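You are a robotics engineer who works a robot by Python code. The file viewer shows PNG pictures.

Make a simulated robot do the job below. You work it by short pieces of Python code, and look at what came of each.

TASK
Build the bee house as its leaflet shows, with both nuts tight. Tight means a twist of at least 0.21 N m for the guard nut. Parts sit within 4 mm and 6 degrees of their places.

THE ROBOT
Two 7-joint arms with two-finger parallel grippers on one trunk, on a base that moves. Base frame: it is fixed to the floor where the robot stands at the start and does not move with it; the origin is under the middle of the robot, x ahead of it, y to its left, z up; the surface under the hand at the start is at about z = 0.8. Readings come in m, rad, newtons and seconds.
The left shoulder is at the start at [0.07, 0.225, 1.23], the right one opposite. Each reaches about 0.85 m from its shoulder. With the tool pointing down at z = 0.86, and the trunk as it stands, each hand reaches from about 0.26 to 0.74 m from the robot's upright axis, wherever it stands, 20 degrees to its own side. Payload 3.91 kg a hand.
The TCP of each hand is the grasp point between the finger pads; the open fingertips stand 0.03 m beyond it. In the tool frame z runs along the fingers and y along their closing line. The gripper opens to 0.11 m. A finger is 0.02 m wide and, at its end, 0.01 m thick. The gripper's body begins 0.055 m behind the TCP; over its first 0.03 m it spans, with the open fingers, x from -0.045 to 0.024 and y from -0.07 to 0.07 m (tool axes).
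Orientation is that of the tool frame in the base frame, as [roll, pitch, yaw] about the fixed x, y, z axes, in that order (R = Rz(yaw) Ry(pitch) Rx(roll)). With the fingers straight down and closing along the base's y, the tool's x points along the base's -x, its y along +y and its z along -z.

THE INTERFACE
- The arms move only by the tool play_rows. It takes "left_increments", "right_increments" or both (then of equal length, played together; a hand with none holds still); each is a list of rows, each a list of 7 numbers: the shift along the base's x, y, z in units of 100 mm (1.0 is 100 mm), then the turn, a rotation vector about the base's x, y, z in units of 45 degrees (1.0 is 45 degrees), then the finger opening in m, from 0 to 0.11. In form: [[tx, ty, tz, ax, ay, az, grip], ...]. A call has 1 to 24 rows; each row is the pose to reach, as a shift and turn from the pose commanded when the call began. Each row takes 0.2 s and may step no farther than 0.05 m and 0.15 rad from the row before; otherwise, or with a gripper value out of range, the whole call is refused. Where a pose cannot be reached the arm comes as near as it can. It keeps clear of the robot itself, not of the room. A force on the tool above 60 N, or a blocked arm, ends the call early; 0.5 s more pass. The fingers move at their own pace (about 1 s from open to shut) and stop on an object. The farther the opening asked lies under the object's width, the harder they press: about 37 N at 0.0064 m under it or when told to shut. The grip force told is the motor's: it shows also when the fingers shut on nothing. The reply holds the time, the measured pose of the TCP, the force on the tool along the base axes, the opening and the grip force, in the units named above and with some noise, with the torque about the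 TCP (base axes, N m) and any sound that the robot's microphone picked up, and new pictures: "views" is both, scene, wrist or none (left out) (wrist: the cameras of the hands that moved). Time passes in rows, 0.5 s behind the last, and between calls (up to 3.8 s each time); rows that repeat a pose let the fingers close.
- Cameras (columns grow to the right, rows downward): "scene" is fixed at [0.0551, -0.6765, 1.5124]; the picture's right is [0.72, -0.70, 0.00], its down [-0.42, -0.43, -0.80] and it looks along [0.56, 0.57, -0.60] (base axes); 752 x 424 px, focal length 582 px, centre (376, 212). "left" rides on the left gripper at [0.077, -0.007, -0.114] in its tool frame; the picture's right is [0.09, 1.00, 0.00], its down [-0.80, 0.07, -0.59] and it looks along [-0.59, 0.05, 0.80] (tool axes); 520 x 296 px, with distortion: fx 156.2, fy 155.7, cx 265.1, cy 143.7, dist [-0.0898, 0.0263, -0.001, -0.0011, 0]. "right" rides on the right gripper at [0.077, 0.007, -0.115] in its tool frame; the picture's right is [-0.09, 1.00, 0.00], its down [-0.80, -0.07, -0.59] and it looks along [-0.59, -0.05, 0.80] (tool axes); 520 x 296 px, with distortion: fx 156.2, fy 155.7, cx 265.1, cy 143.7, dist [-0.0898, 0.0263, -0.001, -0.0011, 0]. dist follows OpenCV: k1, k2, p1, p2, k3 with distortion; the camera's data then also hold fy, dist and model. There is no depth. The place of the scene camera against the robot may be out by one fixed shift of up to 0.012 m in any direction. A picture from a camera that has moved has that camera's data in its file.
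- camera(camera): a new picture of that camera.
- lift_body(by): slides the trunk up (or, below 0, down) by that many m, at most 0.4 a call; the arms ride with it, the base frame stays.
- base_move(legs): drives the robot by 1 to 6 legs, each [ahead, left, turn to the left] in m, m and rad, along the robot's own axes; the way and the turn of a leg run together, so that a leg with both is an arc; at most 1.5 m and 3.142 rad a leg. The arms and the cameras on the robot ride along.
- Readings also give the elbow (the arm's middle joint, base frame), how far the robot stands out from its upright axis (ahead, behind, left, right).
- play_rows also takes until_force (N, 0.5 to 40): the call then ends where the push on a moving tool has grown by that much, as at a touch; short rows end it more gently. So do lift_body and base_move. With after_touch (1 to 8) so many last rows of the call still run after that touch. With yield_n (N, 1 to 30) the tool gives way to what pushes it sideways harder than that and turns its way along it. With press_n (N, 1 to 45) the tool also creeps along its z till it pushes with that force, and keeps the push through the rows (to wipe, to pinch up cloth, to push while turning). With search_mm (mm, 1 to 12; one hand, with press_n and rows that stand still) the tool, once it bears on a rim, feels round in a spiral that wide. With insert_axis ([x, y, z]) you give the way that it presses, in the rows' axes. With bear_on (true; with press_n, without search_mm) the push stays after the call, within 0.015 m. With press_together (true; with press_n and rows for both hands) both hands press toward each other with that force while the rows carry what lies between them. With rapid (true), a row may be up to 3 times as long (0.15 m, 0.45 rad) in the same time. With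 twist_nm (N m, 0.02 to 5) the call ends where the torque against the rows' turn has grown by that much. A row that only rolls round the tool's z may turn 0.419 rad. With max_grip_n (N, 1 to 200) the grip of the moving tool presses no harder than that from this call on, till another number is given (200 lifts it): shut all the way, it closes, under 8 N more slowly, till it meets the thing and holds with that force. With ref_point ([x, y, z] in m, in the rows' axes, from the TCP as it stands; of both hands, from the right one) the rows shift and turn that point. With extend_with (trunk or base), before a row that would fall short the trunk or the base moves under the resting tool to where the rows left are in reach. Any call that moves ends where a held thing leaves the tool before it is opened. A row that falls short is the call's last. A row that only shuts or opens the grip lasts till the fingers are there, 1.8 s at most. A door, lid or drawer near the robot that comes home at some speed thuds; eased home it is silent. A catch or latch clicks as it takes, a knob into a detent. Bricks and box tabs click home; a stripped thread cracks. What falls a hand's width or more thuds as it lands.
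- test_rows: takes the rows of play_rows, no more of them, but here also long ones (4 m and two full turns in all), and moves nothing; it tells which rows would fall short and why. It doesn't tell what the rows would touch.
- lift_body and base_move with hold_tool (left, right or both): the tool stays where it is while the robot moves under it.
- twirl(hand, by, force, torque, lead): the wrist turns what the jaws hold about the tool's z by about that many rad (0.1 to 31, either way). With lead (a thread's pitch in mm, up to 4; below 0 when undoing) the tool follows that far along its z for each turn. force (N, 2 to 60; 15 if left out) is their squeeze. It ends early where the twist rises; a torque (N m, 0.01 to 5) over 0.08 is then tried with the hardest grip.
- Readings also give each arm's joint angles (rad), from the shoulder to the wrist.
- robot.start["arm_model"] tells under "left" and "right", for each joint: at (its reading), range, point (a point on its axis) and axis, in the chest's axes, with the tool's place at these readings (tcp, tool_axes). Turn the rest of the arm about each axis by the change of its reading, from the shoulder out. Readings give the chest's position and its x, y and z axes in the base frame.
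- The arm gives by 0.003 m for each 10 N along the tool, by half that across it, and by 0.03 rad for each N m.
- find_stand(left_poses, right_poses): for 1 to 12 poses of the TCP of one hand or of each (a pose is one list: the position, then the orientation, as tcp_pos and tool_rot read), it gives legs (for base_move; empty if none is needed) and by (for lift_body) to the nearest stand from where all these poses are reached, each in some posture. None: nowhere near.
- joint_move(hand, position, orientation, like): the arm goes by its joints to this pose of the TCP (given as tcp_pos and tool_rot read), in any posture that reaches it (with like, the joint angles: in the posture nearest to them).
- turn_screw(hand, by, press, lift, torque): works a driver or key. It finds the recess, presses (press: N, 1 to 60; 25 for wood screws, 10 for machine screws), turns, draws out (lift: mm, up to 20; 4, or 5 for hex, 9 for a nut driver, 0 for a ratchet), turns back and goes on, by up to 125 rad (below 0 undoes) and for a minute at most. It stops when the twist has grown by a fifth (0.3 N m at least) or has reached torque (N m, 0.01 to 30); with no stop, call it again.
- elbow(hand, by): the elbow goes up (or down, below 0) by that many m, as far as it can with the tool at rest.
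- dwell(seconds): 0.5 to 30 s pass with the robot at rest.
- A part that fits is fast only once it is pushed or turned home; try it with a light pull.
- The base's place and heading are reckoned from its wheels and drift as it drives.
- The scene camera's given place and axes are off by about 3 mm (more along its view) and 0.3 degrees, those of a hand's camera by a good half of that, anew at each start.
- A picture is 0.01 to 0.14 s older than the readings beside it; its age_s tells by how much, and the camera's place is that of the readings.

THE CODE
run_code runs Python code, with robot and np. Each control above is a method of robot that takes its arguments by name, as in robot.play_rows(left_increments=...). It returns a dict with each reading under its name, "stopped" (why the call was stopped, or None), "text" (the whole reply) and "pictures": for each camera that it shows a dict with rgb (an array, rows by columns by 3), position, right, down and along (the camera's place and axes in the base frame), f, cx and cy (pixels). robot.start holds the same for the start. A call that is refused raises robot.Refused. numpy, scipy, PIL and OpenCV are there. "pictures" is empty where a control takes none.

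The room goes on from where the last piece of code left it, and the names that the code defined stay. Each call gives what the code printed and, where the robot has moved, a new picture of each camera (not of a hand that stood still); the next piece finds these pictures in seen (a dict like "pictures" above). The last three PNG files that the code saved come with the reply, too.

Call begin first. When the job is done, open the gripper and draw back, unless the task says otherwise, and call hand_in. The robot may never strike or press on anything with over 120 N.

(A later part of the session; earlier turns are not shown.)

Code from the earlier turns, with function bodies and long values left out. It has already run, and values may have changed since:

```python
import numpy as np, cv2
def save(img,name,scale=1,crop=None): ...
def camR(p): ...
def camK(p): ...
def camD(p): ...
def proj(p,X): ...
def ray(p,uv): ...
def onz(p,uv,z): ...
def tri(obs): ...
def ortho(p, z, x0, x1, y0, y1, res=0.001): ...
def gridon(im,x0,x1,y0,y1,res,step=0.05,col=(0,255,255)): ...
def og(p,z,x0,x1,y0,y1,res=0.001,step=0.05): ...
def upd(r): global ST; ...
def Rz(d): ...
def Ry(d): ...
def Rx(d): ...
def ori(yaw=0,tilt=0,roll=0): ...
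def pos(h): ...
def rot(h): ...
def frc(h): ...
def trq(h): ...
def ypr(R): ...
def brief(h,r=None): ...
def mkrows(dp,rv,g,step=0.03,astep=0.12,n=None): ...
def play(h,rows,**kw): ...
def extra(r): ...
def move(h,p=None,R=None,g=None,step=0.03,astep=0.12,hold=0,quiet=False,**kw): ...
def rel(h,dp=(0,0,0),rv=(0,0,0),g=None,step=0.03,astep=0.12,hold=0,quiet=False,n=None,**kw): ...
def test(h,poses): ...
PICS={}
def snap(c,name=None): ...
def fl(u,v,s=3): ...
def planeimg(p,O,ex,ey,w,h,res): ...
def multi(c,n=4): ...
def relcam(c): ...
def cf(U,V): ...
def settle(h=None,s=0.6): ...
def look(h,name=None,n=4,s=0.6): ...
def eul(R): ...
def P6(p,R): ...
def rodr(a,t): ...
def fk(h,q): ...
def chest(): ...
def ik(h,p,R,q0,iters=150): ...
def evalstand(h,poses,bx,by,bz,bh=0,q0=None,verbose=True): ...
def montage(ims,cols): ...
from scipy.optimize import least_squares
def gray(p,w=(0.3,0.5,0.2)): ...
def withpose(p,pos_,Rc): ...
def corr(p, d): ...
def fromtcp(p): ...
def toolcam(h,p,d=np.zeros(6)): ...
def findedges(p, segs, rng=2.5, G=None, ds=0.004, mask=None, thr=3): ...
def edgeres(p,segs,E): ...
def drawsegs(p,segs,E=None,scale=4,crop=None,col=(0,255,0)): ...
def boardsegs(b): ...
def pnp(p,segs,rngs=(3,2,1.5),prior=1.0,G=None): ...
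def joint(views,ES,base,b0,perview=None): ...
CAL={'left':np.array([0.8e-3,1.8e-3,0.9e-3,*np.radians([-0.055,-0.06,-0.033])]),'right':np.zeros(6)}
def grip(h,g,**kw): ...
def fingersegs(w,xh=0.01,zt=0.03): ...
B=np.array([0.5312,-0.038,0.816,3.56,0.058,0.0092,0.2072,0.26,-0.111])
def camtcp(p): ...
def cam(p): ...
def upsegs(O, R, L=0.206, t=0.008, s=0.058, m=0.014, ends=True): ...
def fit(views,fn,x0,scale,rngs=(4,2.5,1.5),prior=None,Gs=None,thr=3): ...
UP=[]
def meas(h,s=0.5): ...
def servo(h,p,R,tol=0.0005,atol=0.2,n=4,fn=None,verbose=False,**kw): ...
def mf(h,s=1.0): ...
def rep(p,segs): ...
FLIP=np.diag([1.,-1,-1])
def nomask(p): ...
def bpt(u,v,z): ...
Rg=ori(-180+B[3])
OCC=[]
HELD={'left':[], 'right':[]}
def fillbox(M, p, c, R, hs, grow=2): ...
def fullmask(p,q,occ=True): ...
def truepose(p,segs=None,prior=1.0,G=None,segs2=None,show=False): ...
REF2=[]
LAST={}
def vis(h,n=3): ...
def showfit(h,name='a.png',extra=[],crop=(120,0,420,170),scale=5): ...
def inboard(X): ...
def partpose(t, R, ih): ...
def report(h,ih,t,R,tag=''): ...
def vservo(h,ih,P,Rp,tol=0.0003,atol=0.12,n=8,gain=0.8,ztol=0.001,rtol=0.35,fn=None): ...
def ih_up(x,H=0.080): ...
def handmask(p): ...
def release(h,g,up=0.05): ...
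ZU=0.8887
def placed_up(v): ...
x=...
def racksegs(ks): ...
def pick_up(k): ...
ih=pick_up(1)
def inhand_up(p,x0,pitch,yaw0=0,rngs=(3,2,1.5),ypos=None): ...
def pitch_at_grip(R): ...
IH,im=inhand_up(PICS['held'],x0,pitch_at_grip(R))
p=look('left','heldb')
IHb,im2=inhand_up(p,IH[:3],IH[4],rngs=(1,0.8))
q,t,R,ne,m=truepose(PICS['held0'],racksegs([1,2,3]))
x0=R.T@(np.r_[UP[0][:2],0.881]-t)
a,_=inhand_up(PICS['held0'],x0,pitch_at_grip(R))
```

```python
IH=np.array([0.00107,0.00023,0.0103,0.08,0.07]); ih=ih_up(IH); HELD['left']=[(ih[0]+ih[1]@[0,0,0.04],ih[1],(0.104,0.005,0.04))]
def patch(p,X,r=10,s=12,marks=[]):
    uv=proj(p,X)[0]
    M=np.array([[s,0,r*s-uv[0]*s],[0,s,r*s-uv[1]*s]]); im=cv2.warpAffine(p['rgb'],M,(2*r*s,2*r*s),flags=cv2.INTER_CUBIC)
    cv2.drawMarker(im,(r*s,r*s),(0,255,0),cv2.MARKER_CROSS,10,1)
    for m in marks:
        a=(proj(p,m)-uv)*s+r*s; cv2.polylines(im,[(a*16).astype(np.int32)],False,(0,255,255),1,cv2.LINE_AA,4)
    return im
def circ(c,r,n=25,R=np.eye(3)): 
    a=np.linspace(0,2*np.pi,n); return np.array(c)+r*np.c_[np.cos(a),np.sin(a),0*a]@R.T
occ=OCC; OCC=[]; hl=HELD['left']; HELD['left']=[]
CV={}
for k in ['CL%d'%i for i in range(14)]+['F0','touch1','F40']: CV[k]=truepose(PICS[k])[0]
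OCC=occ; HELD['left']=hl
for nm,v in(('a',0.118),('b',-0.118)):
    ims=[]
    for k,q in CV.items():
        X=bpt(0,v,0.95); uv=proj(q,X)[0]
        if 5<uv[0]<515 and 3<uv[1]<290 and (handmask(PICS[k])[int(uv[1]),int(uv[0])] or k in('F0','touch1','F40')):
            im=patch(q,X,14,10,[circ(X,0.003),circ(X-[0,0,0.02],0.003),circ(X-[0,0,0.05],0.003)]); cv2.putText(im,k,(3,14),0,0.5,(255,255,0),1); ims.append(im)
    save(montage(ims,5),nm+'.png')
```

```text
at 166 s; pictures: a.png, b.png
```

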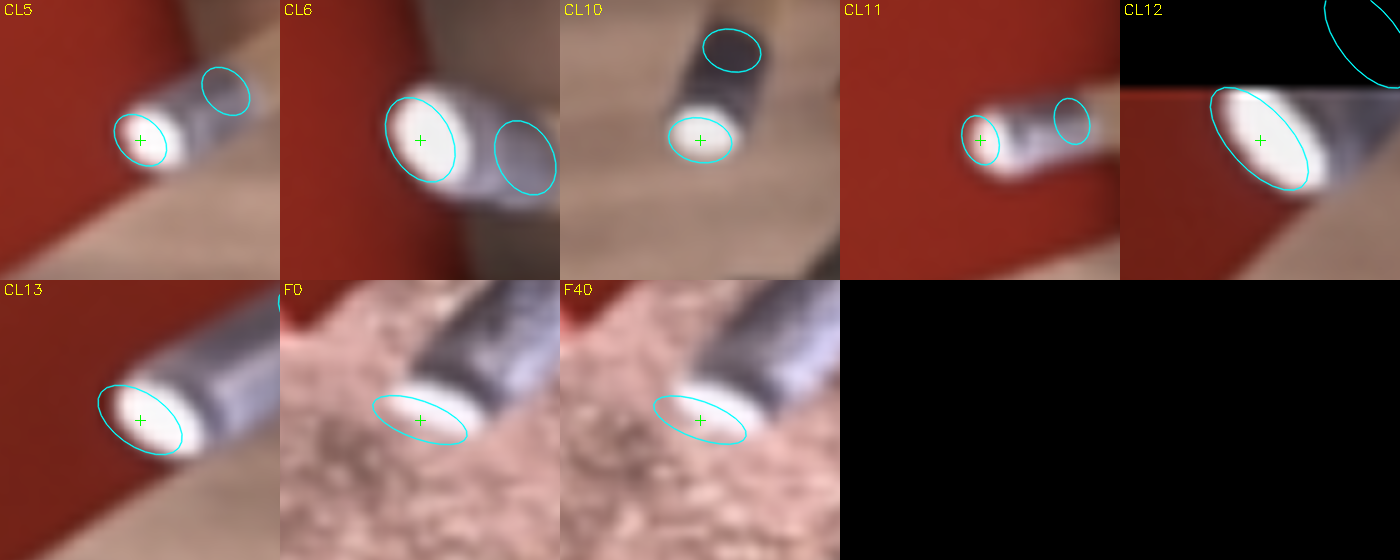

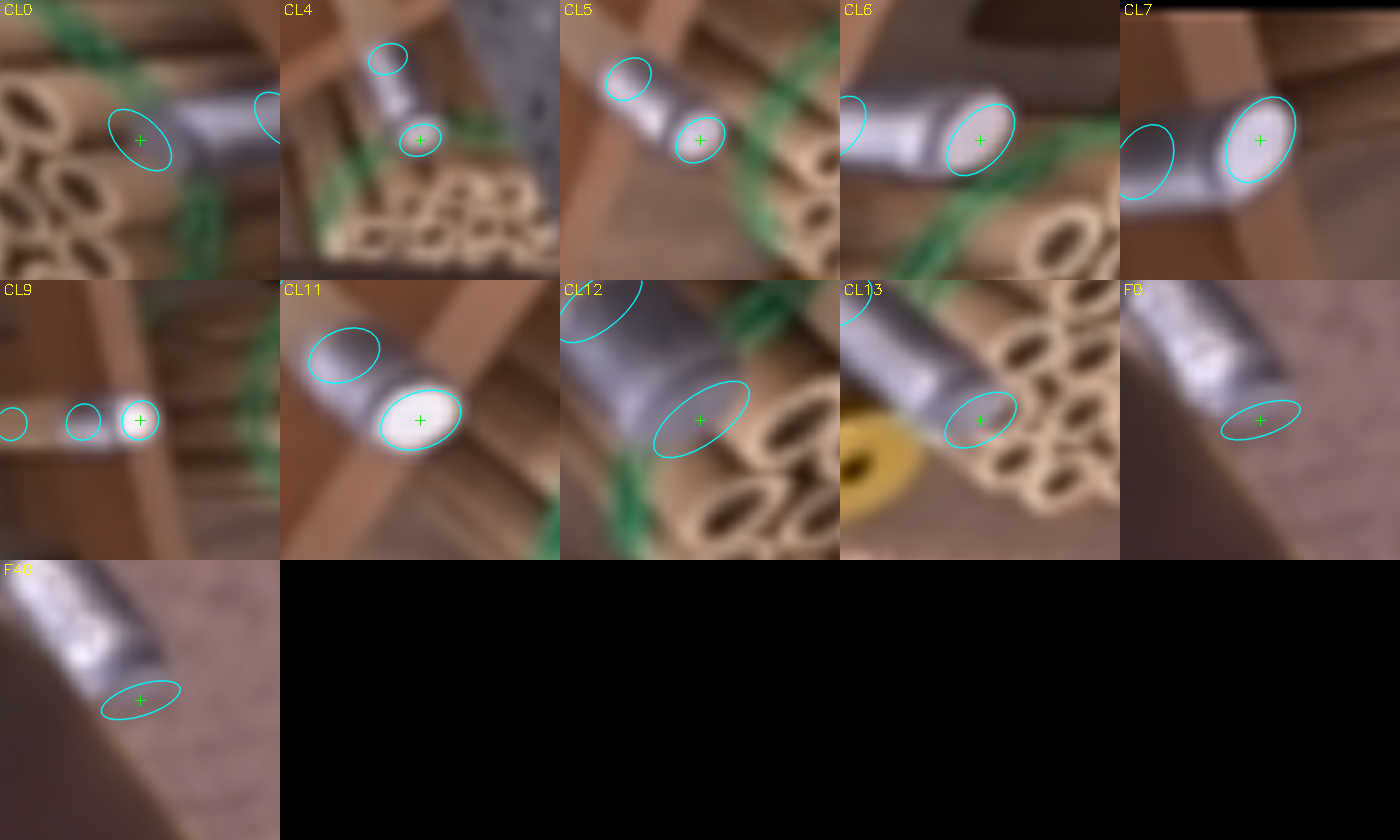

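```python
def place_up(v,ih):
    h='left'
    move(h,[0.52,0.30,1.03],Rg,quiet=True); move(h,[0.52,0.2,1.075],Rg,quiet=True)
    move(h,bpt(0,v,1.075),Rg,quiet=True)
    vservo(h,ih,bpt(0,v,0.96),Rz(B[3]),tol=0.0015,atol=0.6,ztol=0.003,n=2)
    r=rel(h,(0,0,-0.132),until_force=5,quiet=True)
    if r['stopped']: print(r['stopped']); return False
    vservo(h,ih,bpt(0,v,0.819),Rz(B[3]),tol=0.0004,atol=0.25,n=6)
    return down_up(ih)
def down_up(ih):
    h='left'
    r=rel(h,(0,0,-0.015),n=15,until_force=6)
    print(mf(h),trq(h)); t,R=vis(h); report(h,ih,t,R); showfit(h)
    return partpose(t,R,ih)[0][2]<0.8100
ok=place_up(-0.087,ih); print(ok)
```

```text
err [ -1.12  -0.12 -26.43] [-0.2   0.3  -0.25]
  err [-0.78 -0.33 -0.1 ] [ 0.1  -0.08 -0.25]
  err [-0.03  0.7  -8.36] [ 0.13 -0.08 -0.24]
  err [ 1.36 -0.17 -0.86] [ 0.08 -0.1   0.32]
  err [-1.03 -0.42  0.98] [ 0.07 -0.15  0.27]
  err [ 0.8   0.16 -0.07] [-0.35  0.16 -0.2 ]
  err [-0.15 -0.09 -0.16] [ 0.3   0.12 -0.19]
left t 186.1 p [ 0.5378 -0.1226  0.9037] ytr [-176.22   -0.      0.26] F [ 0.9  0.7 -1. ] T [-0.01 -0.06  0.01] w 0.0068 gf 37.1 stop stopped in row 8 (left hand): the force on the tool changed by as much as was asked; the commanded pose now lies on the row's line, as far along as the tool got
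  >> left joints allow a turn about the tool's z of: [3.316, -3.142] | stopped in row 8 (left hand): the force on the tool changed by as much as was asked; the commanded pose now lies on the row's line, as far along as the tool got
[-0.02  0.23 -0.44] [ 0.02 -0.02  0.03]
 part uvz [  0.11 -86.45 814.82] rot [ 0.23 -0.09 -0.29]
False
at 188 s; pictures: scene, left, a.png
```

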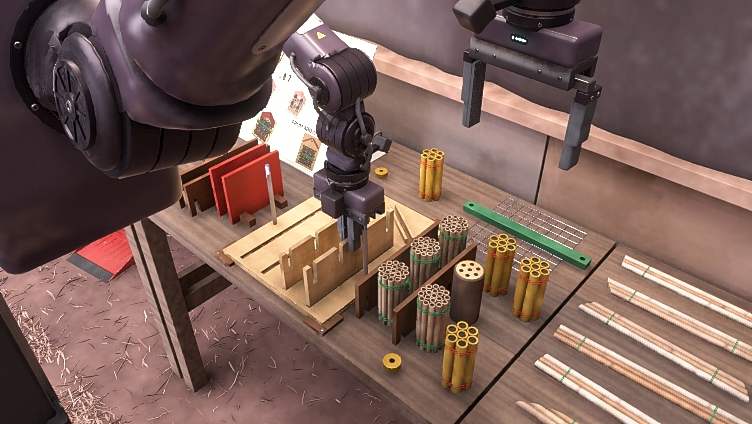

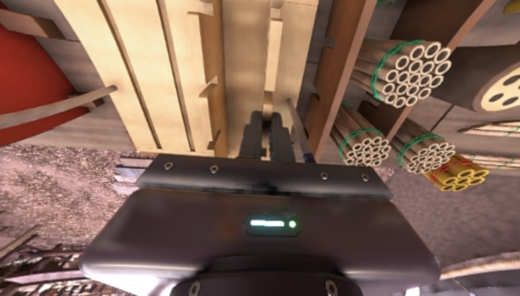

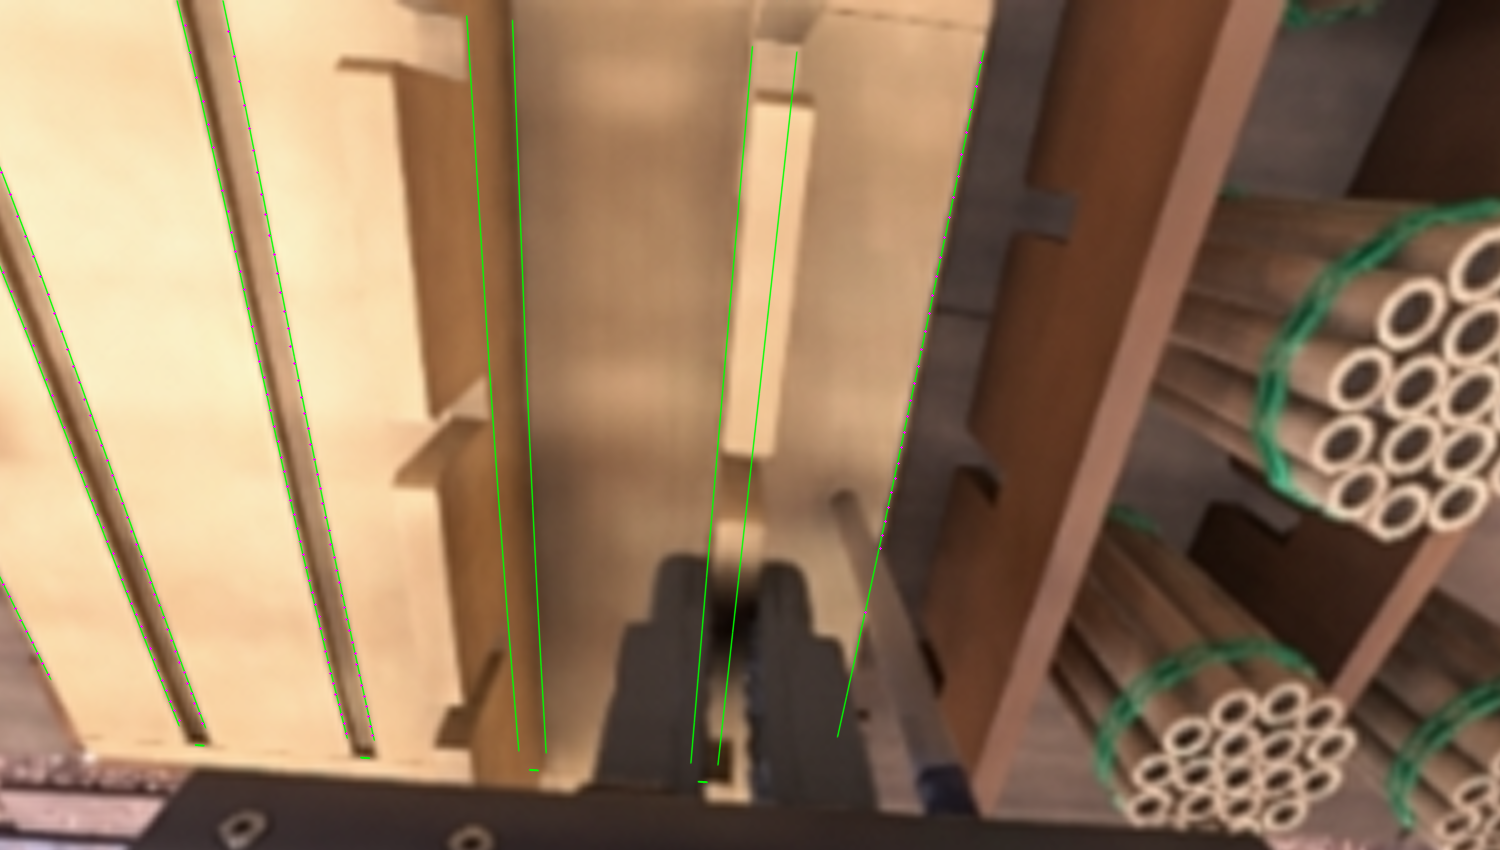

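```python
rel('left',(0,-0.0007,0.001),(0,0,-0.35),quiet=True); report('left',ih,*vis('left'))
print(down_up(ih))
```

```text
part uvz [  0.5  -86.68 814.9 ] rot [-0.3  -0.07 -0.22]
left t 190.2 p [ 0.5381 -0.1236  0.9025] ytr [-176.62   -0.4     0.26] F [-0.3 -0.9 -0.5] T [-0.1  -0.04  0.02] w 0.0068 gf 36.7 stop stopped in row 7 (left hand): the force on the tool changed by as much as was asked; the commanded pose now lies on the row's line, as far along as the tool got
  >> left joints allow a turn about the tool's z of: [3.316, -3.142] | stopped in row 7 (left hand): the force on the tool changed by as much as was asked; the commanded pose now lies on the row's line, as far along as the tool got
[ 0.15 -0.88 -0.48] [-0.06  0.    0.03]
 part uvz [  0.89 -86.8  813.39] rot [-0.13 -0.41 -0.24]
False
at 192 s; pictures: scene, a.png
```

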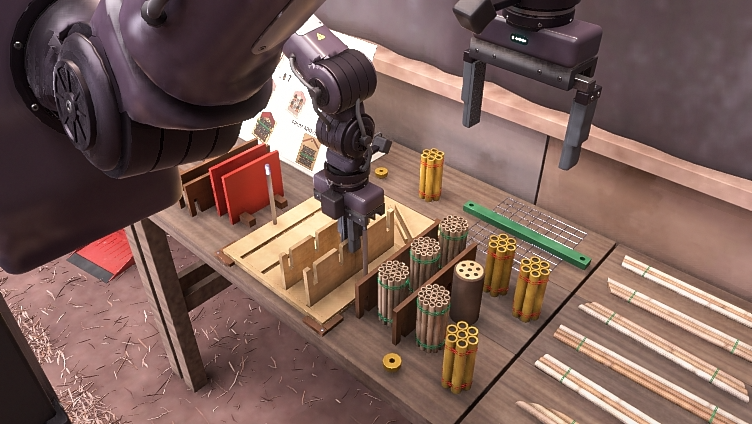

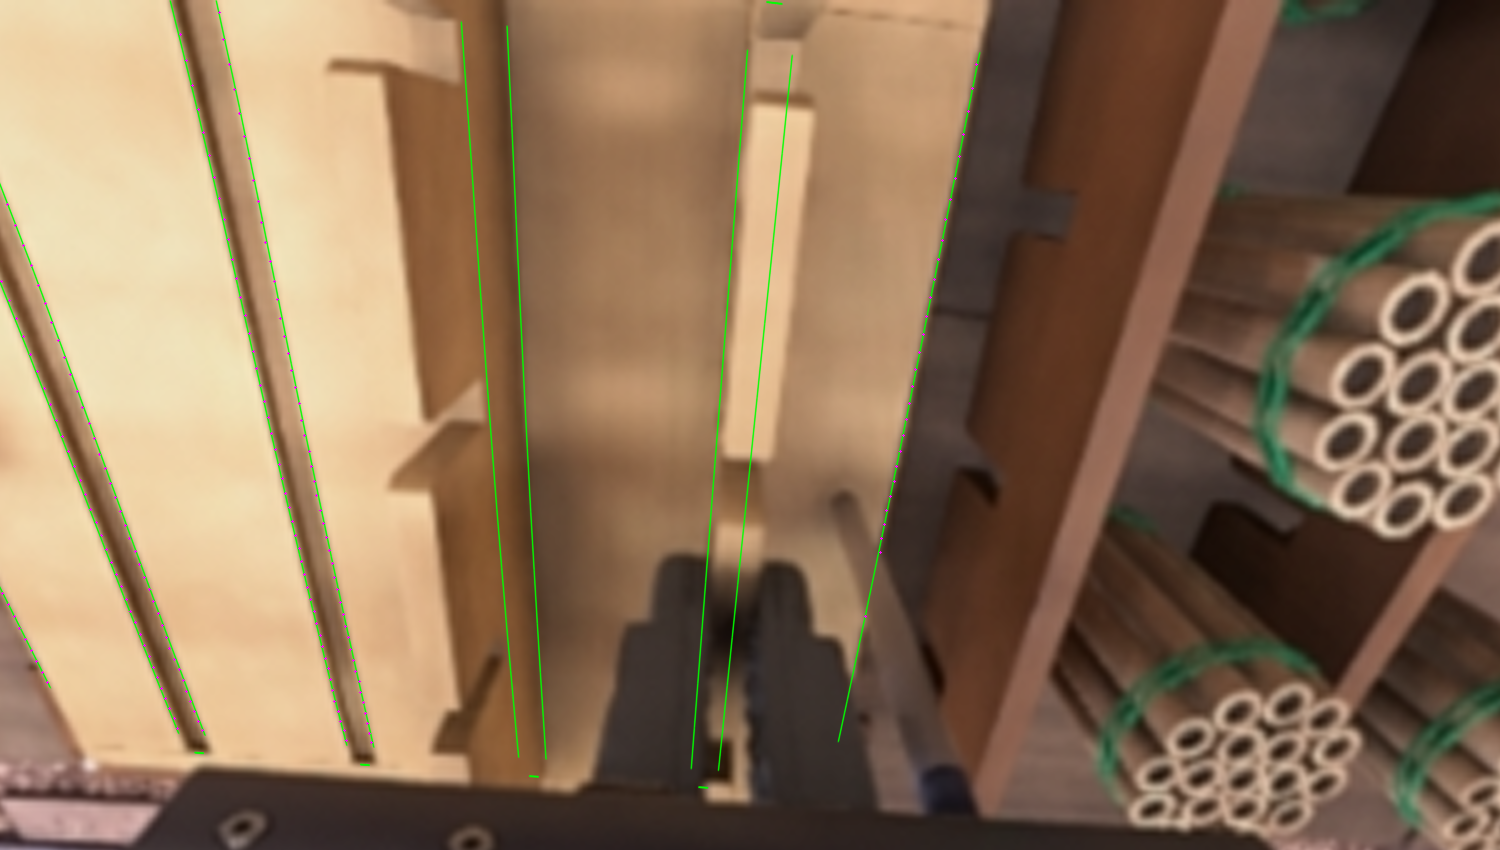

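```python
rel('left',(-0.0013,0,0)); print(mf('left')); report('left',ih,*vis('left'))
print(down_up(ih))
```

```text
left t 192.2 p [ 0.5373 -0.1243  0.9018] ytr [-176.62   -0.4     0.26] F [ 0.3  0.5 -0.4] T [-0.06 -0.05  0.02] w 0.0068 gf 37.0 stop None
  >> left joints allow a turn about the tool's z of: [3.316, -3.142]
[ 0.5  -1.39 -0.61]
 part uvz [ -0.49 -86.7  813.79] rot [-0.08 -0.13 -0.15]
left t 195.2 p [ 0.5355 -0.1242  0.9025] ytr [-176.45   -0.     -0.21] F [-0.7 -0.5  0.2] T [ 0.04 -0.02  0.03] w 0.0068 gf 37.0 stop stopped in row 5 (left hand): the force on the tool changed by as much as was asked; the commanded pose now lies on the row's line, as far along as the tool got
  >> left joints allow a turn about the tool's z of: [3.316, -3.142] | stopped in row 5 (left hand): the force on the tool changed by as much as was asked; the commanded pose now lies on the row's line, as far along as the tool got
[-1.22  0.36  0.53] [ 0.06 -0.01  0.05]
 part uvz [  0.6  -87.11 811.92] rot [-0.11 -0.16  0.18]
False
at 197 s; pictures: scene, a.png
```

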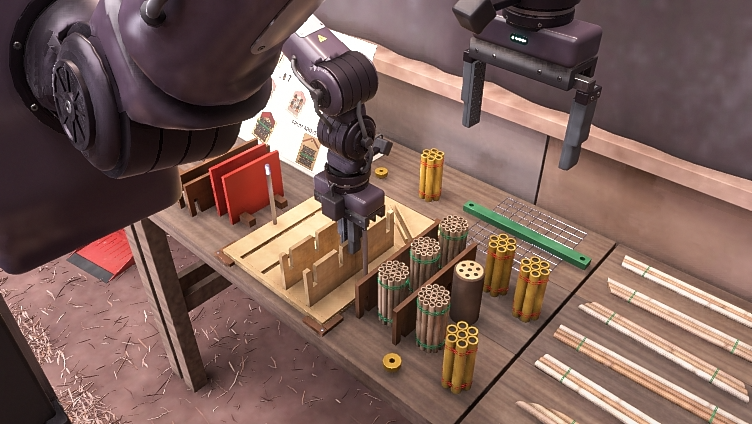

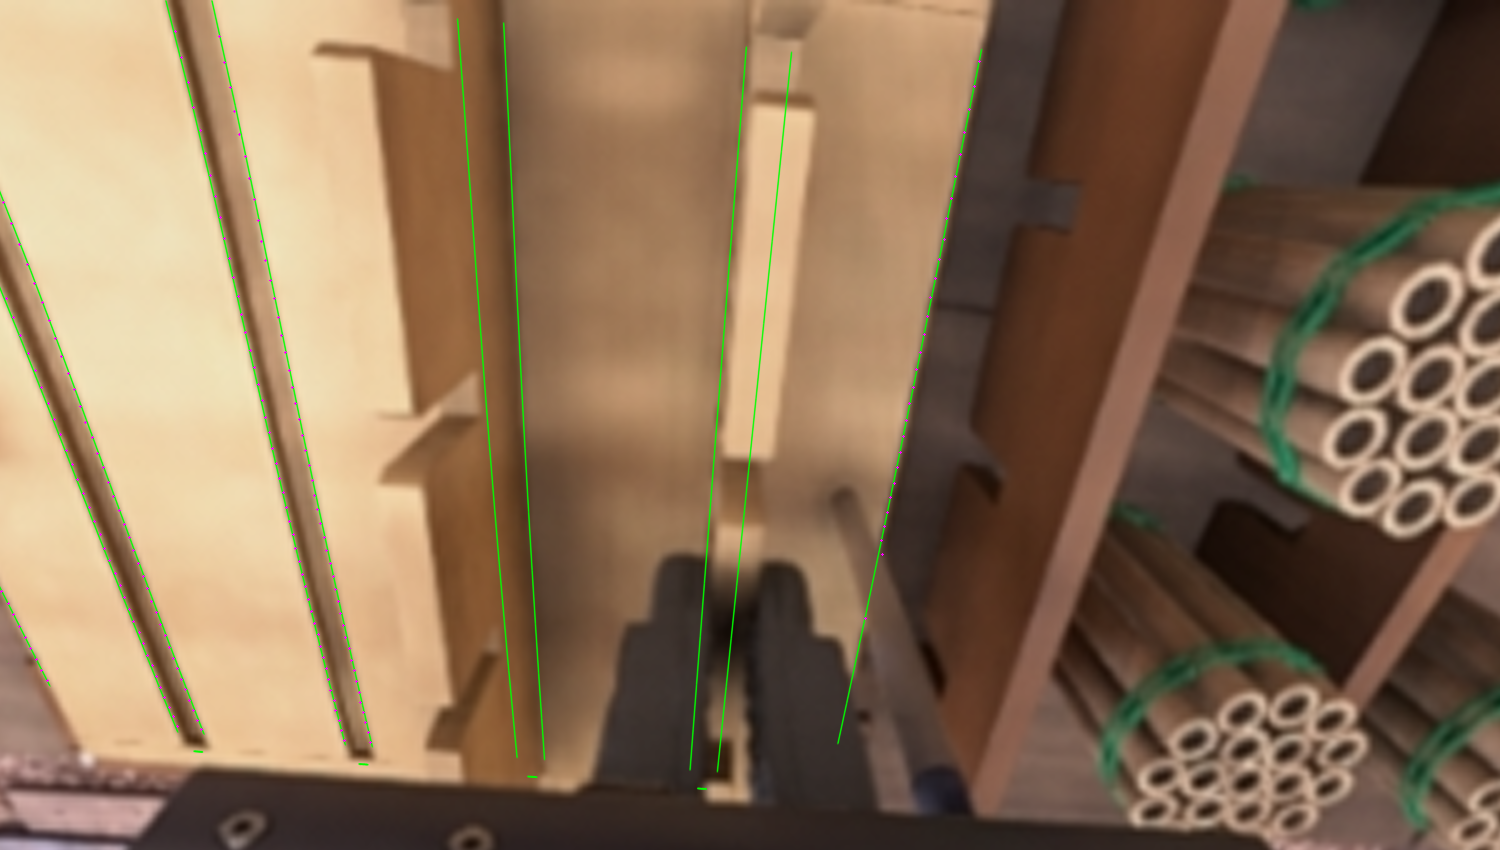

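```python
r=rel('left',(-0.003,-0.0002,0),n=6,until_force=3); print(mf('left'),trq('left'))
for i in range(3):
    rel('left',(0,0,-0.001),quiet=True); print(mf('left'),trq('left'),pos('left'))
report('left',ih,*vis('left')); showfit('left')
```

```text
left t 198.4 p [ 0.5335 -0.1244  0.8995] ytr [-176.56   -0.34   -0.15] F [ 2.8 -0.1 -0.5] T [ 0.04 -0.19  0.04] w 0.0068 gf 37.4 stop None
  >> left joints allow a turn about the tool's z of: [3.316, -3.142]
[ 2.79 -0.1  -0.13] [-0.03 -0.18  0.  ]
[3.13 0.36 0.73] [ 0.02 -0.12 -0.06] [ 0.5337 -0.1245  0.8991]
[ 2.52 -0.04  3.04] [-0.01  0.12  0.  ] [ 0.5342 -0.1256  0.8994]
[3.46 0.79 4.29] [ 0.07  0.2  -0.05] [ 0.5343 -0.1257  0.8992]
 part uvz [ -3.02 -87.43 810.22] rot [-0.07  0.12 -0.11]
at 204 s; pictures: scene, a.png
```

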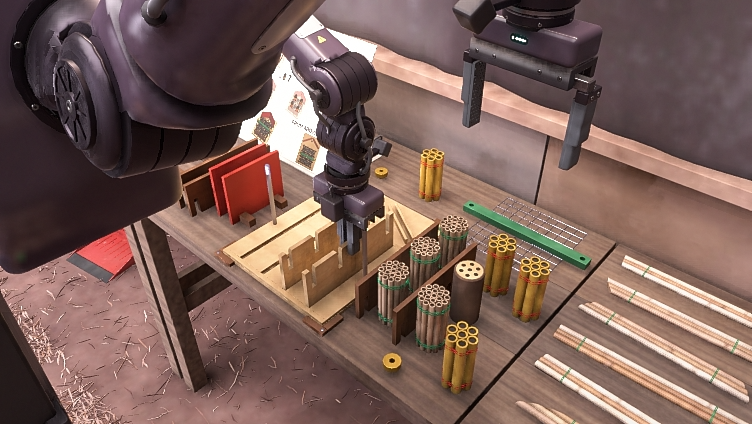

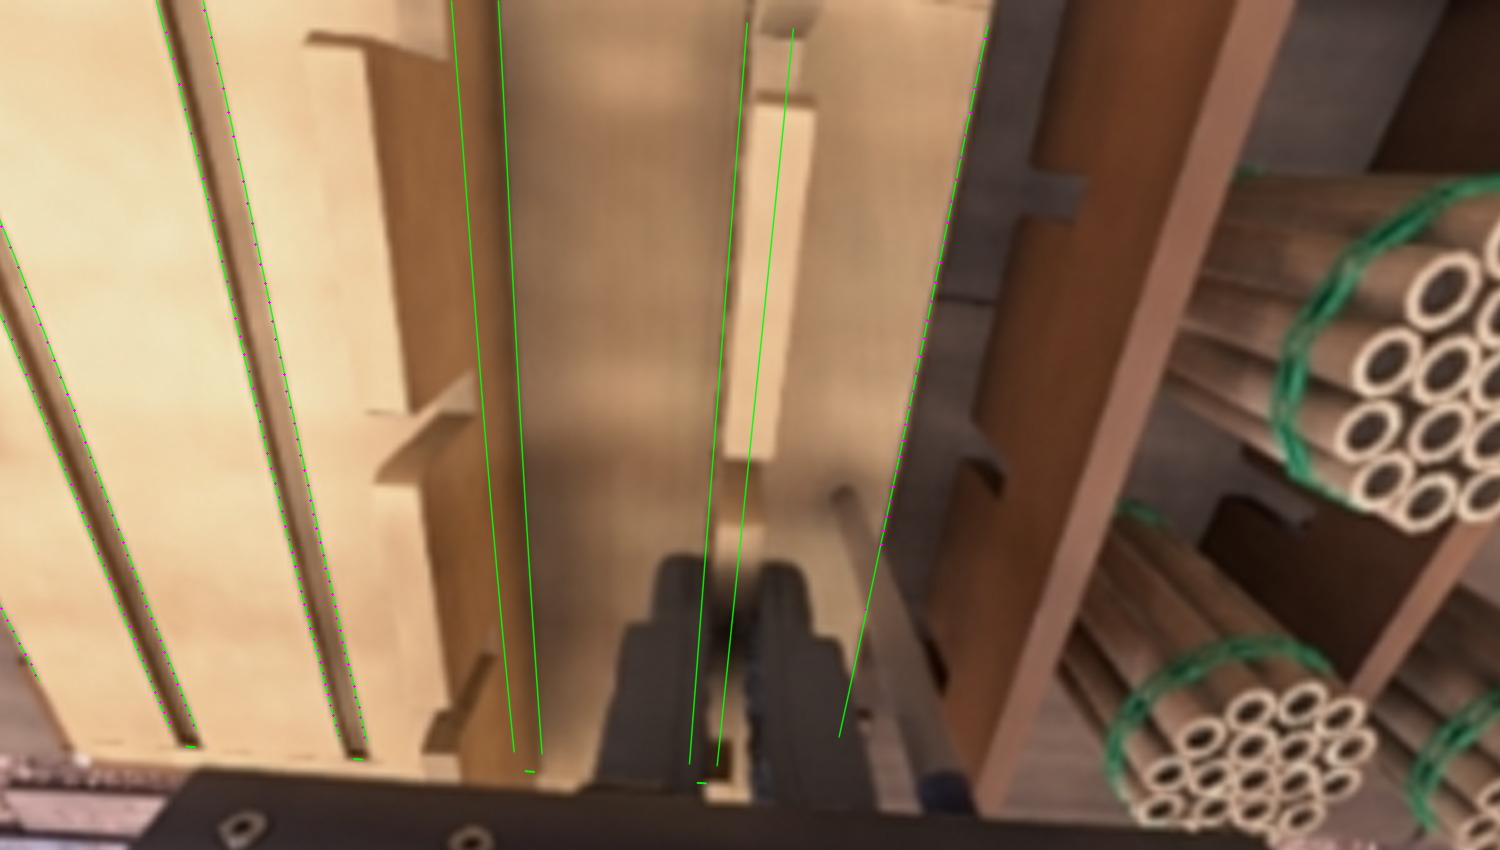

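```python
rel('left',(0.001,0,0.0007),quiet=True)
rel('left',(0,0,0),(0,1.1,0),n=3,ref_point=[-0.103,-0.006,-0.09]); print(mf('left'),trq('left'))
release('left',0.016)
placed_up(-0.087)
def check_up(vs,at=None):
    move('left',at if at is not None else bpt(0.005,np.mean(vs)+0.02,1.0),Rg,g=0.11,quiet=True); grip('left',0.11)
    t,R=vis('left'); S=[]
    for v in vs:
        fn=lambda x:upsegs(x[:3],Rz(x[3])@Ry(x[4]),t=0.0085,m=0.0107)
        x,Es,m=fit([LAST['left']['q']],fn,np.r_[bpt(0,v,ZU),B[3],0],[.002,.002,.002,1,1],rngs=(2,1.5)); print(v,np.round(inboard(x[:3])*1e3,2),np.round([x[3]-B[3],x[4]],2),len(Es[0]),round(m,2)); S+=fn(x)
    showfit('left','b.png',S)
rel('left',(0,0,0.05),quiet=True)
check_up([-0.029,-0.087])
```

```text
left t 205.5 p [ 0.5353 -0.1255  0.8985] ytr [-176.68    1.09    0.09] F [ 0.1 -0.1  3.5] T [ 0.   -0.05  0.03] w 0.0068 gf 36.8 stop None
  >> left joints allow a turn about the tool's z of: [3.316, -3.142]
[-0.91  0.19  5.1 ] [ 0.04 -0.06  0.02]
left t 210.1 p [ 0.5342 -0.1265  0.9467] ytr [-176.62    1.15   -0.09] F [-0.3  0.3  0.5] T [ 0.01 -0.01  0.01] w 0.0158 gf 0.0 stop None
-0.029 [  0.15 -29.39 888.79] [-0.19  0.25] 104 0.21
-0.087 [ -0.29 -87.58 888.76] [-0.21  0.53] 107 0.2
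at 213 s; pictures: scene, left, b.png
```

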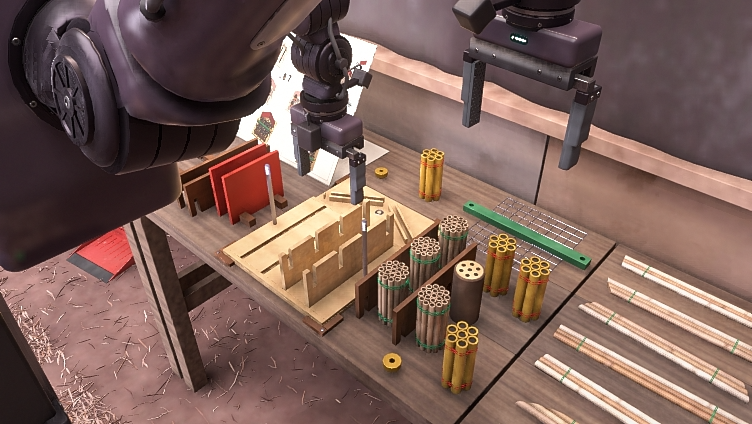

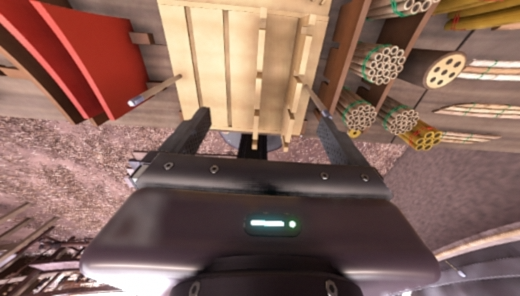

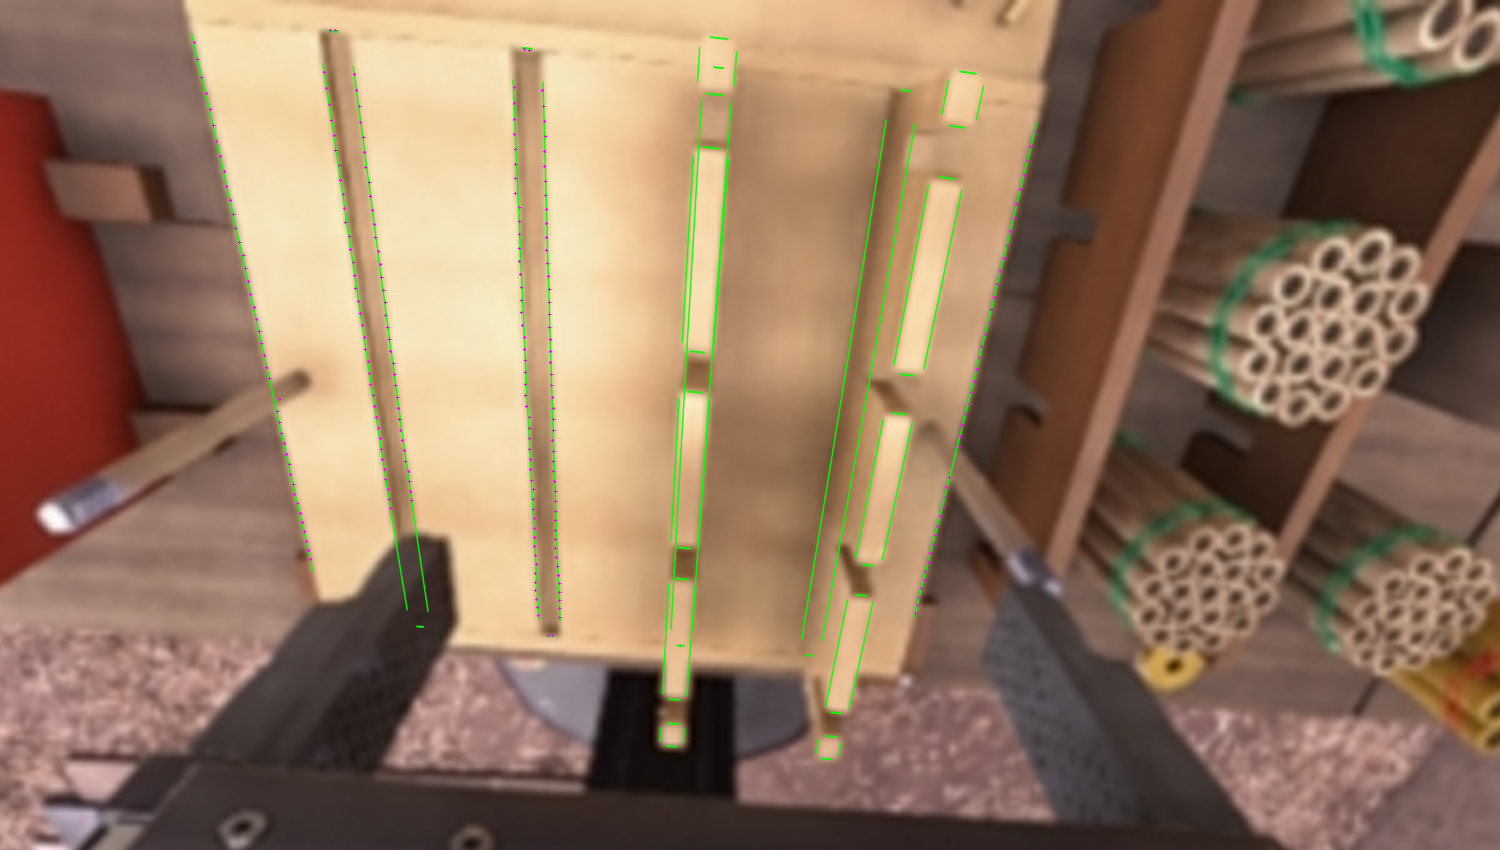

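```python
def bseg(u0,v0,z0,u1,v1,z1,N,pol): return (bpt(u0,v0,z0),bpt(u1,v1,z1),Rz(B[3])@np.array(N,float),pol)
vs_=[CV[k] for k in('CL2','CL3','CL4','CL5','CL6','CL7','CL8','CL9','CL10','CL11')]
x,Es,m=fit(vs_,lambda x:[bseg(x[0],-0.105,0.816,x[0],0.095,0.816,(1,0,0),1)],[-0.1115],[0.003]); print(x,m,[len(e) for e in Es]); UN=x[0]
for q in vs_:
    x,Es,m=fit([q],lambda x:[bseg(x[0],-0.105,0.816,x[0],0.095,0.816,(1,0,0),1)],[UN],[0.003]); print(np.round(x*1e3,2),end=' ')
_bs=boardsegs
def boardsegs(b): return _bs(b)+[bseg(UN,-0.105,0.816,UN,0.095,0.816,(1,0,0),1)]
def toothends(v,u=0,dv=0):
    return [s for s in upsegs(bpt(u,v+dv,ZU),Rz(B[3]),t=0.0085,m=0.0107) if abs(inboard(s[0])[0]-inboard(s[1])[0])<1e-4 and abs(inboard(s[0])[0])<0.1]
REF2[:]=toothends(-0.029,0.0001,-0.0003)+toothends(-0.087,-0.0002,-0.0004)
def pick_up(k):
    h='left'; x=UP[k]; Rr=ori(-180+3.45); S=racksegs(range(k,4))
    move(h,[0.53,0.25,1.0],Rr,g=0.028,quiet=True); move(h,[x[0],x[1],0.945],Rr,quiet=True)
    def fn(h):
        p=look(h,n=3,s=0.5); q,t,R,ne,m=truepose(p,S); LAST[h]=p; return t,R
    vservo(h,(np.zeros(3),np.eye(3)),[x[0],x[1],0.92],Rr,tol=0.001,atol=0.5,ztol=0.002,fn=fn,n=3)
    r=rel(h,(0,0,-0.029),until_force=5,quiet=True)
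    if r['stopped']: print(r['stopped']); return
    t,R=vservo(h,(np.zeros(3),np.eye(3)),[x[0],x[1],0.891],Rr,tol=0.0008,atol=0.4,fn=fn,n=3)
    grip(h,0.0); brief(h)
    p=look(h,'held'); x0=R.T@(np.r_[x[:2],0.881]-t); print(x0,pitch_at_grip(R),pitch_at_grip(p['R']),pitch_at_grip(camtcp(p)[1]))
    IH,im=inhand_up(p,x0,np.mean([pitch_at_grip(R),pitch_at_grip(p['R']),pitch_at_grip(camtcp(p)[1])]))
    rel(h,(0,0,0.025),n=5,until_force=15,quiet=True); rel(h,(0,0,0.06))
    p=look(h,'heldb'); IHb,im2=inhand_up(p,IH[:3],IH[4],rngs=(1,0.8)); save(np.hstack([im,im2]),'a.png')
    IH[1]=0.00022; IH[3]=0.06
    ih=ih_up(IH); HELD[h]=[(ih[0]+ih[1]@[0,0,0.04],ih[1],(0.104,0.005,0.04))]
    return ih
ih=pick_up(2)
```

```text
[-0.1118] 0.10954516556969192 [40, 41, 49, 49, 49, 49, 46, 20, 24, 29]
[-111.75] [-112.05] [-112.17] [-111.66] [-111.22] [-111.74] [-111.97] [-111.57] [-112.72] [-111.79]   err [  2.53   0.34 -25.99] [0.34 0.32 0.01]
  err [-0.12 -0.01 -0.  ] [ 0.16 -0.23  0.04]
  err [0.08 0.64 0.71] [ 0.16 -0.18  0.06]
left t 223.0 p [0.5169 0.4752 0.89  ] ytr [-176.56    0.23    0.09] F [ 0.5  0.6 -0.2] T [-0.03 -0.04  0.02] w 0.0071 gf 36.7 stop None
[ 0.0001 -0.0007  0.0093] 0.18887899000127364 0.2291834087162345 0.18478426851875032
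in hand [-0.03  0.31  9.4 ] yaw,pitch [-0.05  0.2 ] 58 0.14
left t 225.8 p [0.5182 0.477  0.9754] ytr [-176.5     0.29    0.09] F [ 1.4  0.6 -0.9] T [-0.01  0.   -0.01] w 0.007 gf 36.9 stop None
  >> left joints allow a turn about the tool's z of: [1.396, -4.538]
in hand [-0.07  0.3   9.64] yaw,pitch [-0.01  0.2 ] 44 0.09
at 226 s; pictures: scene, left, a.png
```

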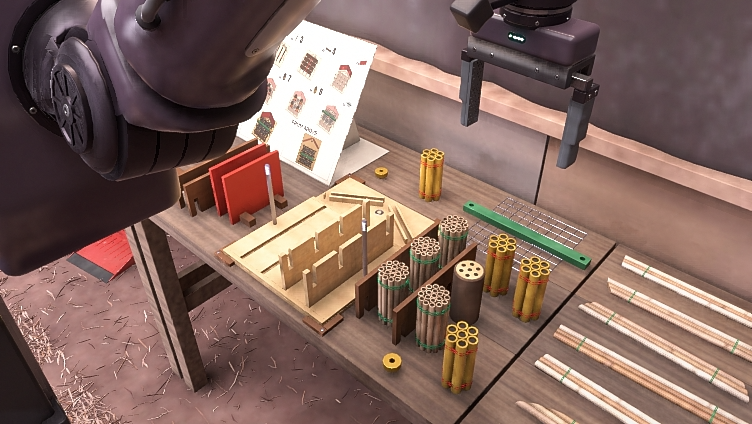

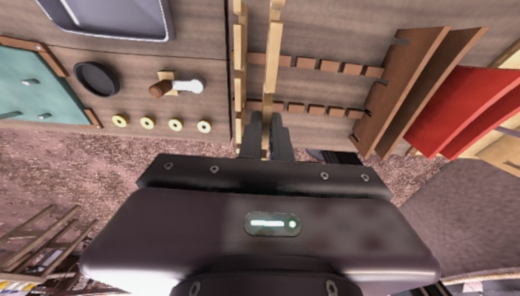

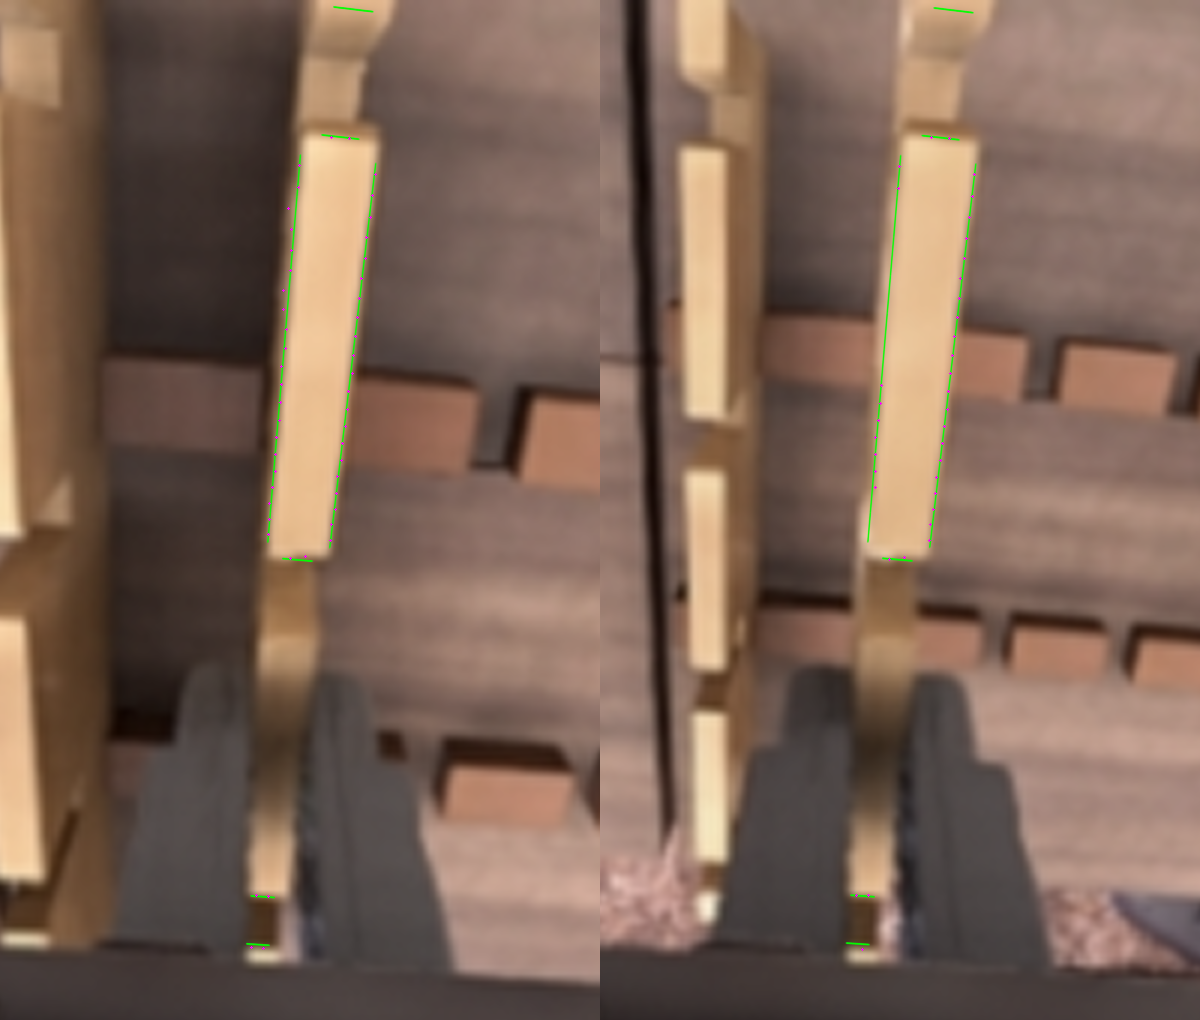

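```python
def place_up(v,ih):
    h='left'
    move(h,[0.52,0.32,1.02],Rg,quiet=True); move(h,[0.52,0.22,1.075],Rg,quiet=True)
    move(h,bpt(0,v,1.075),Rg,quiet=True)
    vservo(h,ih,bpt(0,v,0.96),Rz(B[3]),tol=0.0015,atol=0.6,ztol=0.003,n=2)
    r=rel(h,(0,0,-0.132),until_force=5,quiet=True)
    if r['stopped']: print(r['stopped']); return False
    vservo(h,ih,bpt(-0.0002,v-0.0002,0.818),Rz(B[3]-0.05),tol=0.0004,atol=0.25,n=6,gain=0.6)
    return down_up(ih)
def down_up(ih,f=3):
    h='left'
    r=rel(h,(0,0,-0.014),n=20,until_force=f,quiet=True); print('stopped' if r['stopped'] else 'free')
    print(mf(h),trq(h)); t,R=vis(h); report(h,ih,t,R); showfit(h)
    return partpose(t,R,ih)[0][2]<0.8100
ok=place_up(0.029,ih); print(ok)
```

```text
err [  0.84   4.4  -27.76] [-0.03  0.37 -0.05]
  err [ 0.11 -1.06  1.43] [ 0.02  0.45 -0.02]
  err [-0.14 -0.64 -1.05] [ 0.06 -0.28 -0.05]
  err [ -0.78  -3.38 -11.68] [-0.09 -0.38 -0.16]
  err [0.17 0.02 0.14] [-0.19  0.38 -0.1 ]
  err [1.84 0.48 2.2 ] [-0.25 -0.25 -0.2 ]
  err [-0.84  0.14 -0.73] [ 0.16 -0.09 -0.14]
  err [-0.72  0.16 -0.55] [ 0.14 -0.1  -0.13]
  err [ 0.   -0.41 -0.28] [0.07 0.27 0.2 ]
  err [ 0.12 -0.41 -0.18] [0.06 0.26 0.2 ]
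stopped
[-0.4   0.28 -0.7 ] [0.01 0.09 0.02]
 part uvz [  0.24  28.51 809.06] rot [-0.19 -0.13 -0.04]
True
at 252 s; pictures: scene, left, a.png
```

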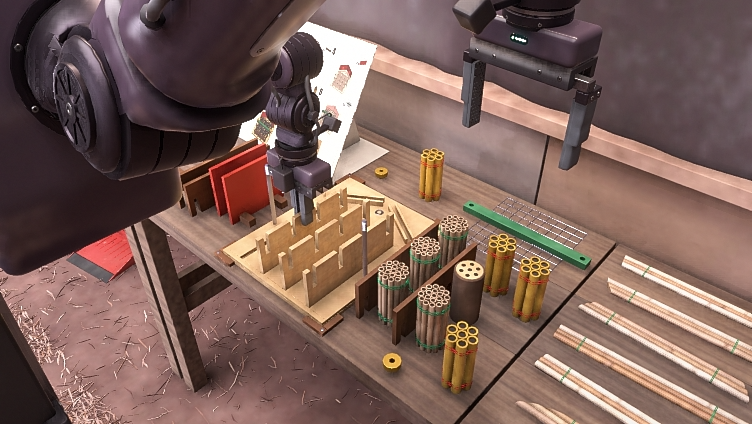

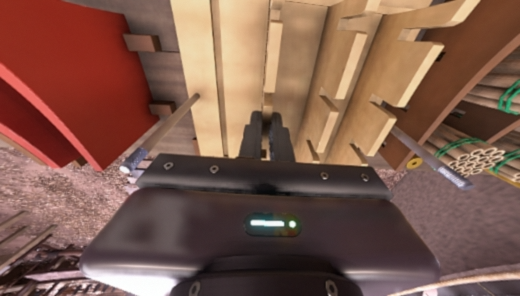

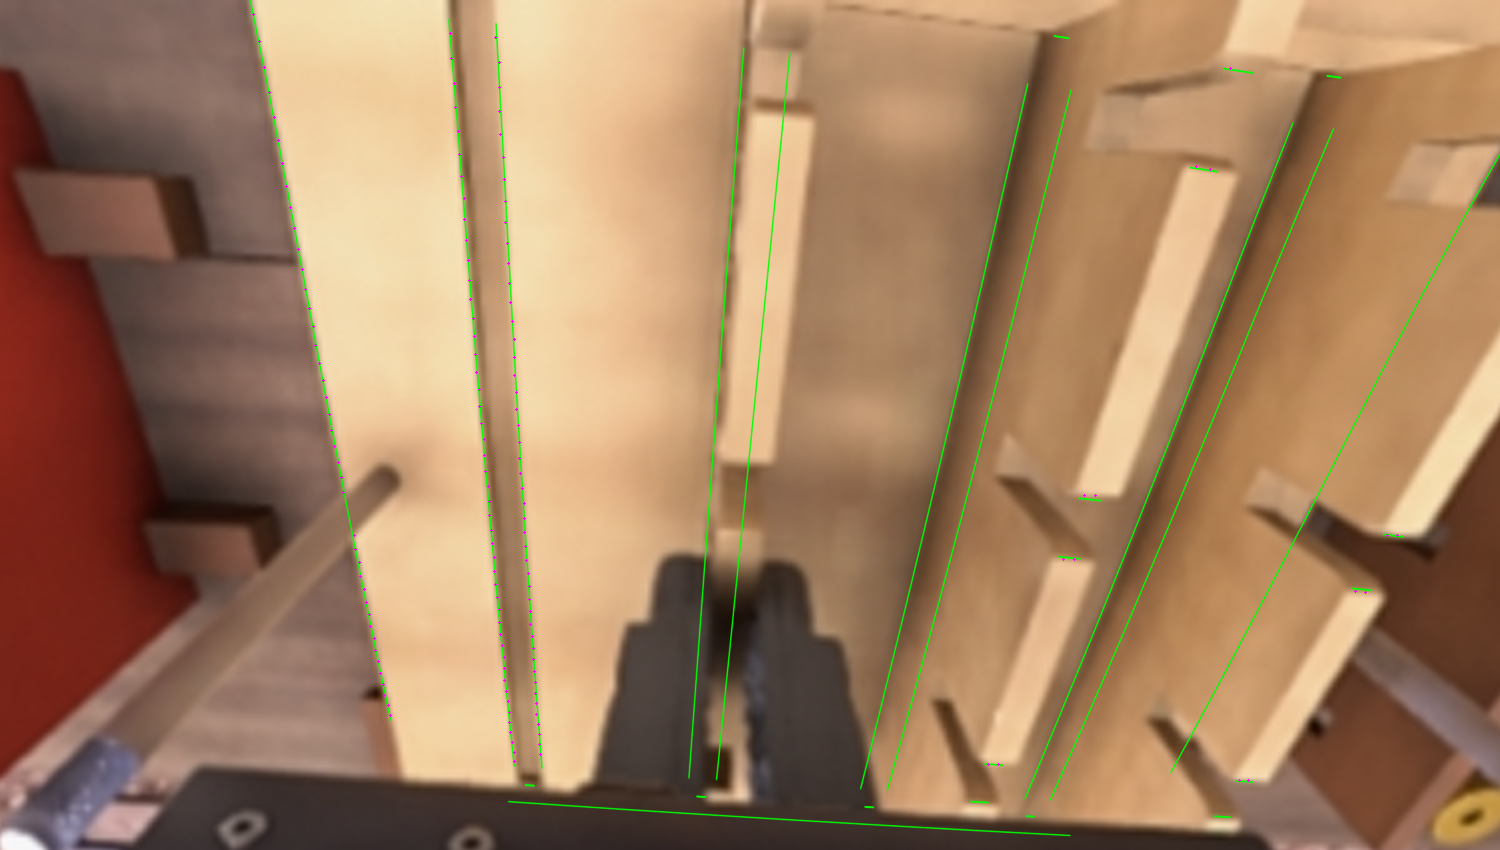

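```python
release('left',0.018); placed_up(0.029)
rel('left',(0,0,0.05),quiet=True)
check_up([0.029,-0.029,-0.087],bpt(0.005,0.06,1.0))
def upref(v,u=0,dv=-0.0004,yaw=-0.15):
    S=upsegs(bpt(u,v+dv,ZU),Rz(B[3]+yaw),t=0.0084,m=0.0107)
    return [s for s in S if abs(inboard(s[0])[0])<0.1]
REF2[:]=upref(0.029,0.0002)+upref(-0.029,0.0001)+upref(-0.087,-0.0002)
ih=pick_up(3)
```

```text
left t 255.7 p [ 0.5297 -0.0086  0.9477] ytr [-176.73    0.11    0.03] F [-0.2  0.1  0.4] T [-0.02  0.    0.  ] w 0.0179 gf 0.1 stop None
0.029 [  0.21  28.72 888.85] [-0.32  0.68] 105 0.27
-0.029 [  0.69 -29.84 889.45] [-0.25  0.25] 82 0.12
-0.087 [ -0.   -88.08 889.72] [ 0.29 -0.43] 74 0.06
  err [  3.89  -1.33 -25.51] [0.08 0.07 0.42]
  err [-0.57 -0.15 -0.43] [ 0.15 -0.04 -0.13]
  err [-0.84 -0.39 -3.11] [ 0.12  0.06 -0.14]
  err [-0.2   0.49  1.  ] [-0.13 -0.33 -0.17]
left t 270.0 p [0.5158 0.5131 0.8906] ytr [-176.33    0.06   -0.32] F [ 0.2  0.2 -0.4] T [-0.04  0.03  0.04] w 0.0068 gf 37.3 stop None
[-0.0001 -0.0005  0.009 ] 0.32587223732159765 0.05729667556638907 0.13905856219254317
in hand [-0.22  0.41  8.52] yaw,pitch [-0.17  0.17] 53 0.25
left t 272.8 p [0.5152 0.5139 0.9751] ytr [-176.33    0.06   -0.32] F [-0.2  0.  -1.3] T [ 0.02  0.01 -0.03] w 0.0068 gf 37.0 stop None
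  >> left joints allow a turn about the tool's z of: [1.396, -4.538]
in hand [-0.3   0.33  8.45] yaw,pitch [-0.02  0.17] 46 0.2
at 273 s; pictures: scene, left, b.png, a.png
```

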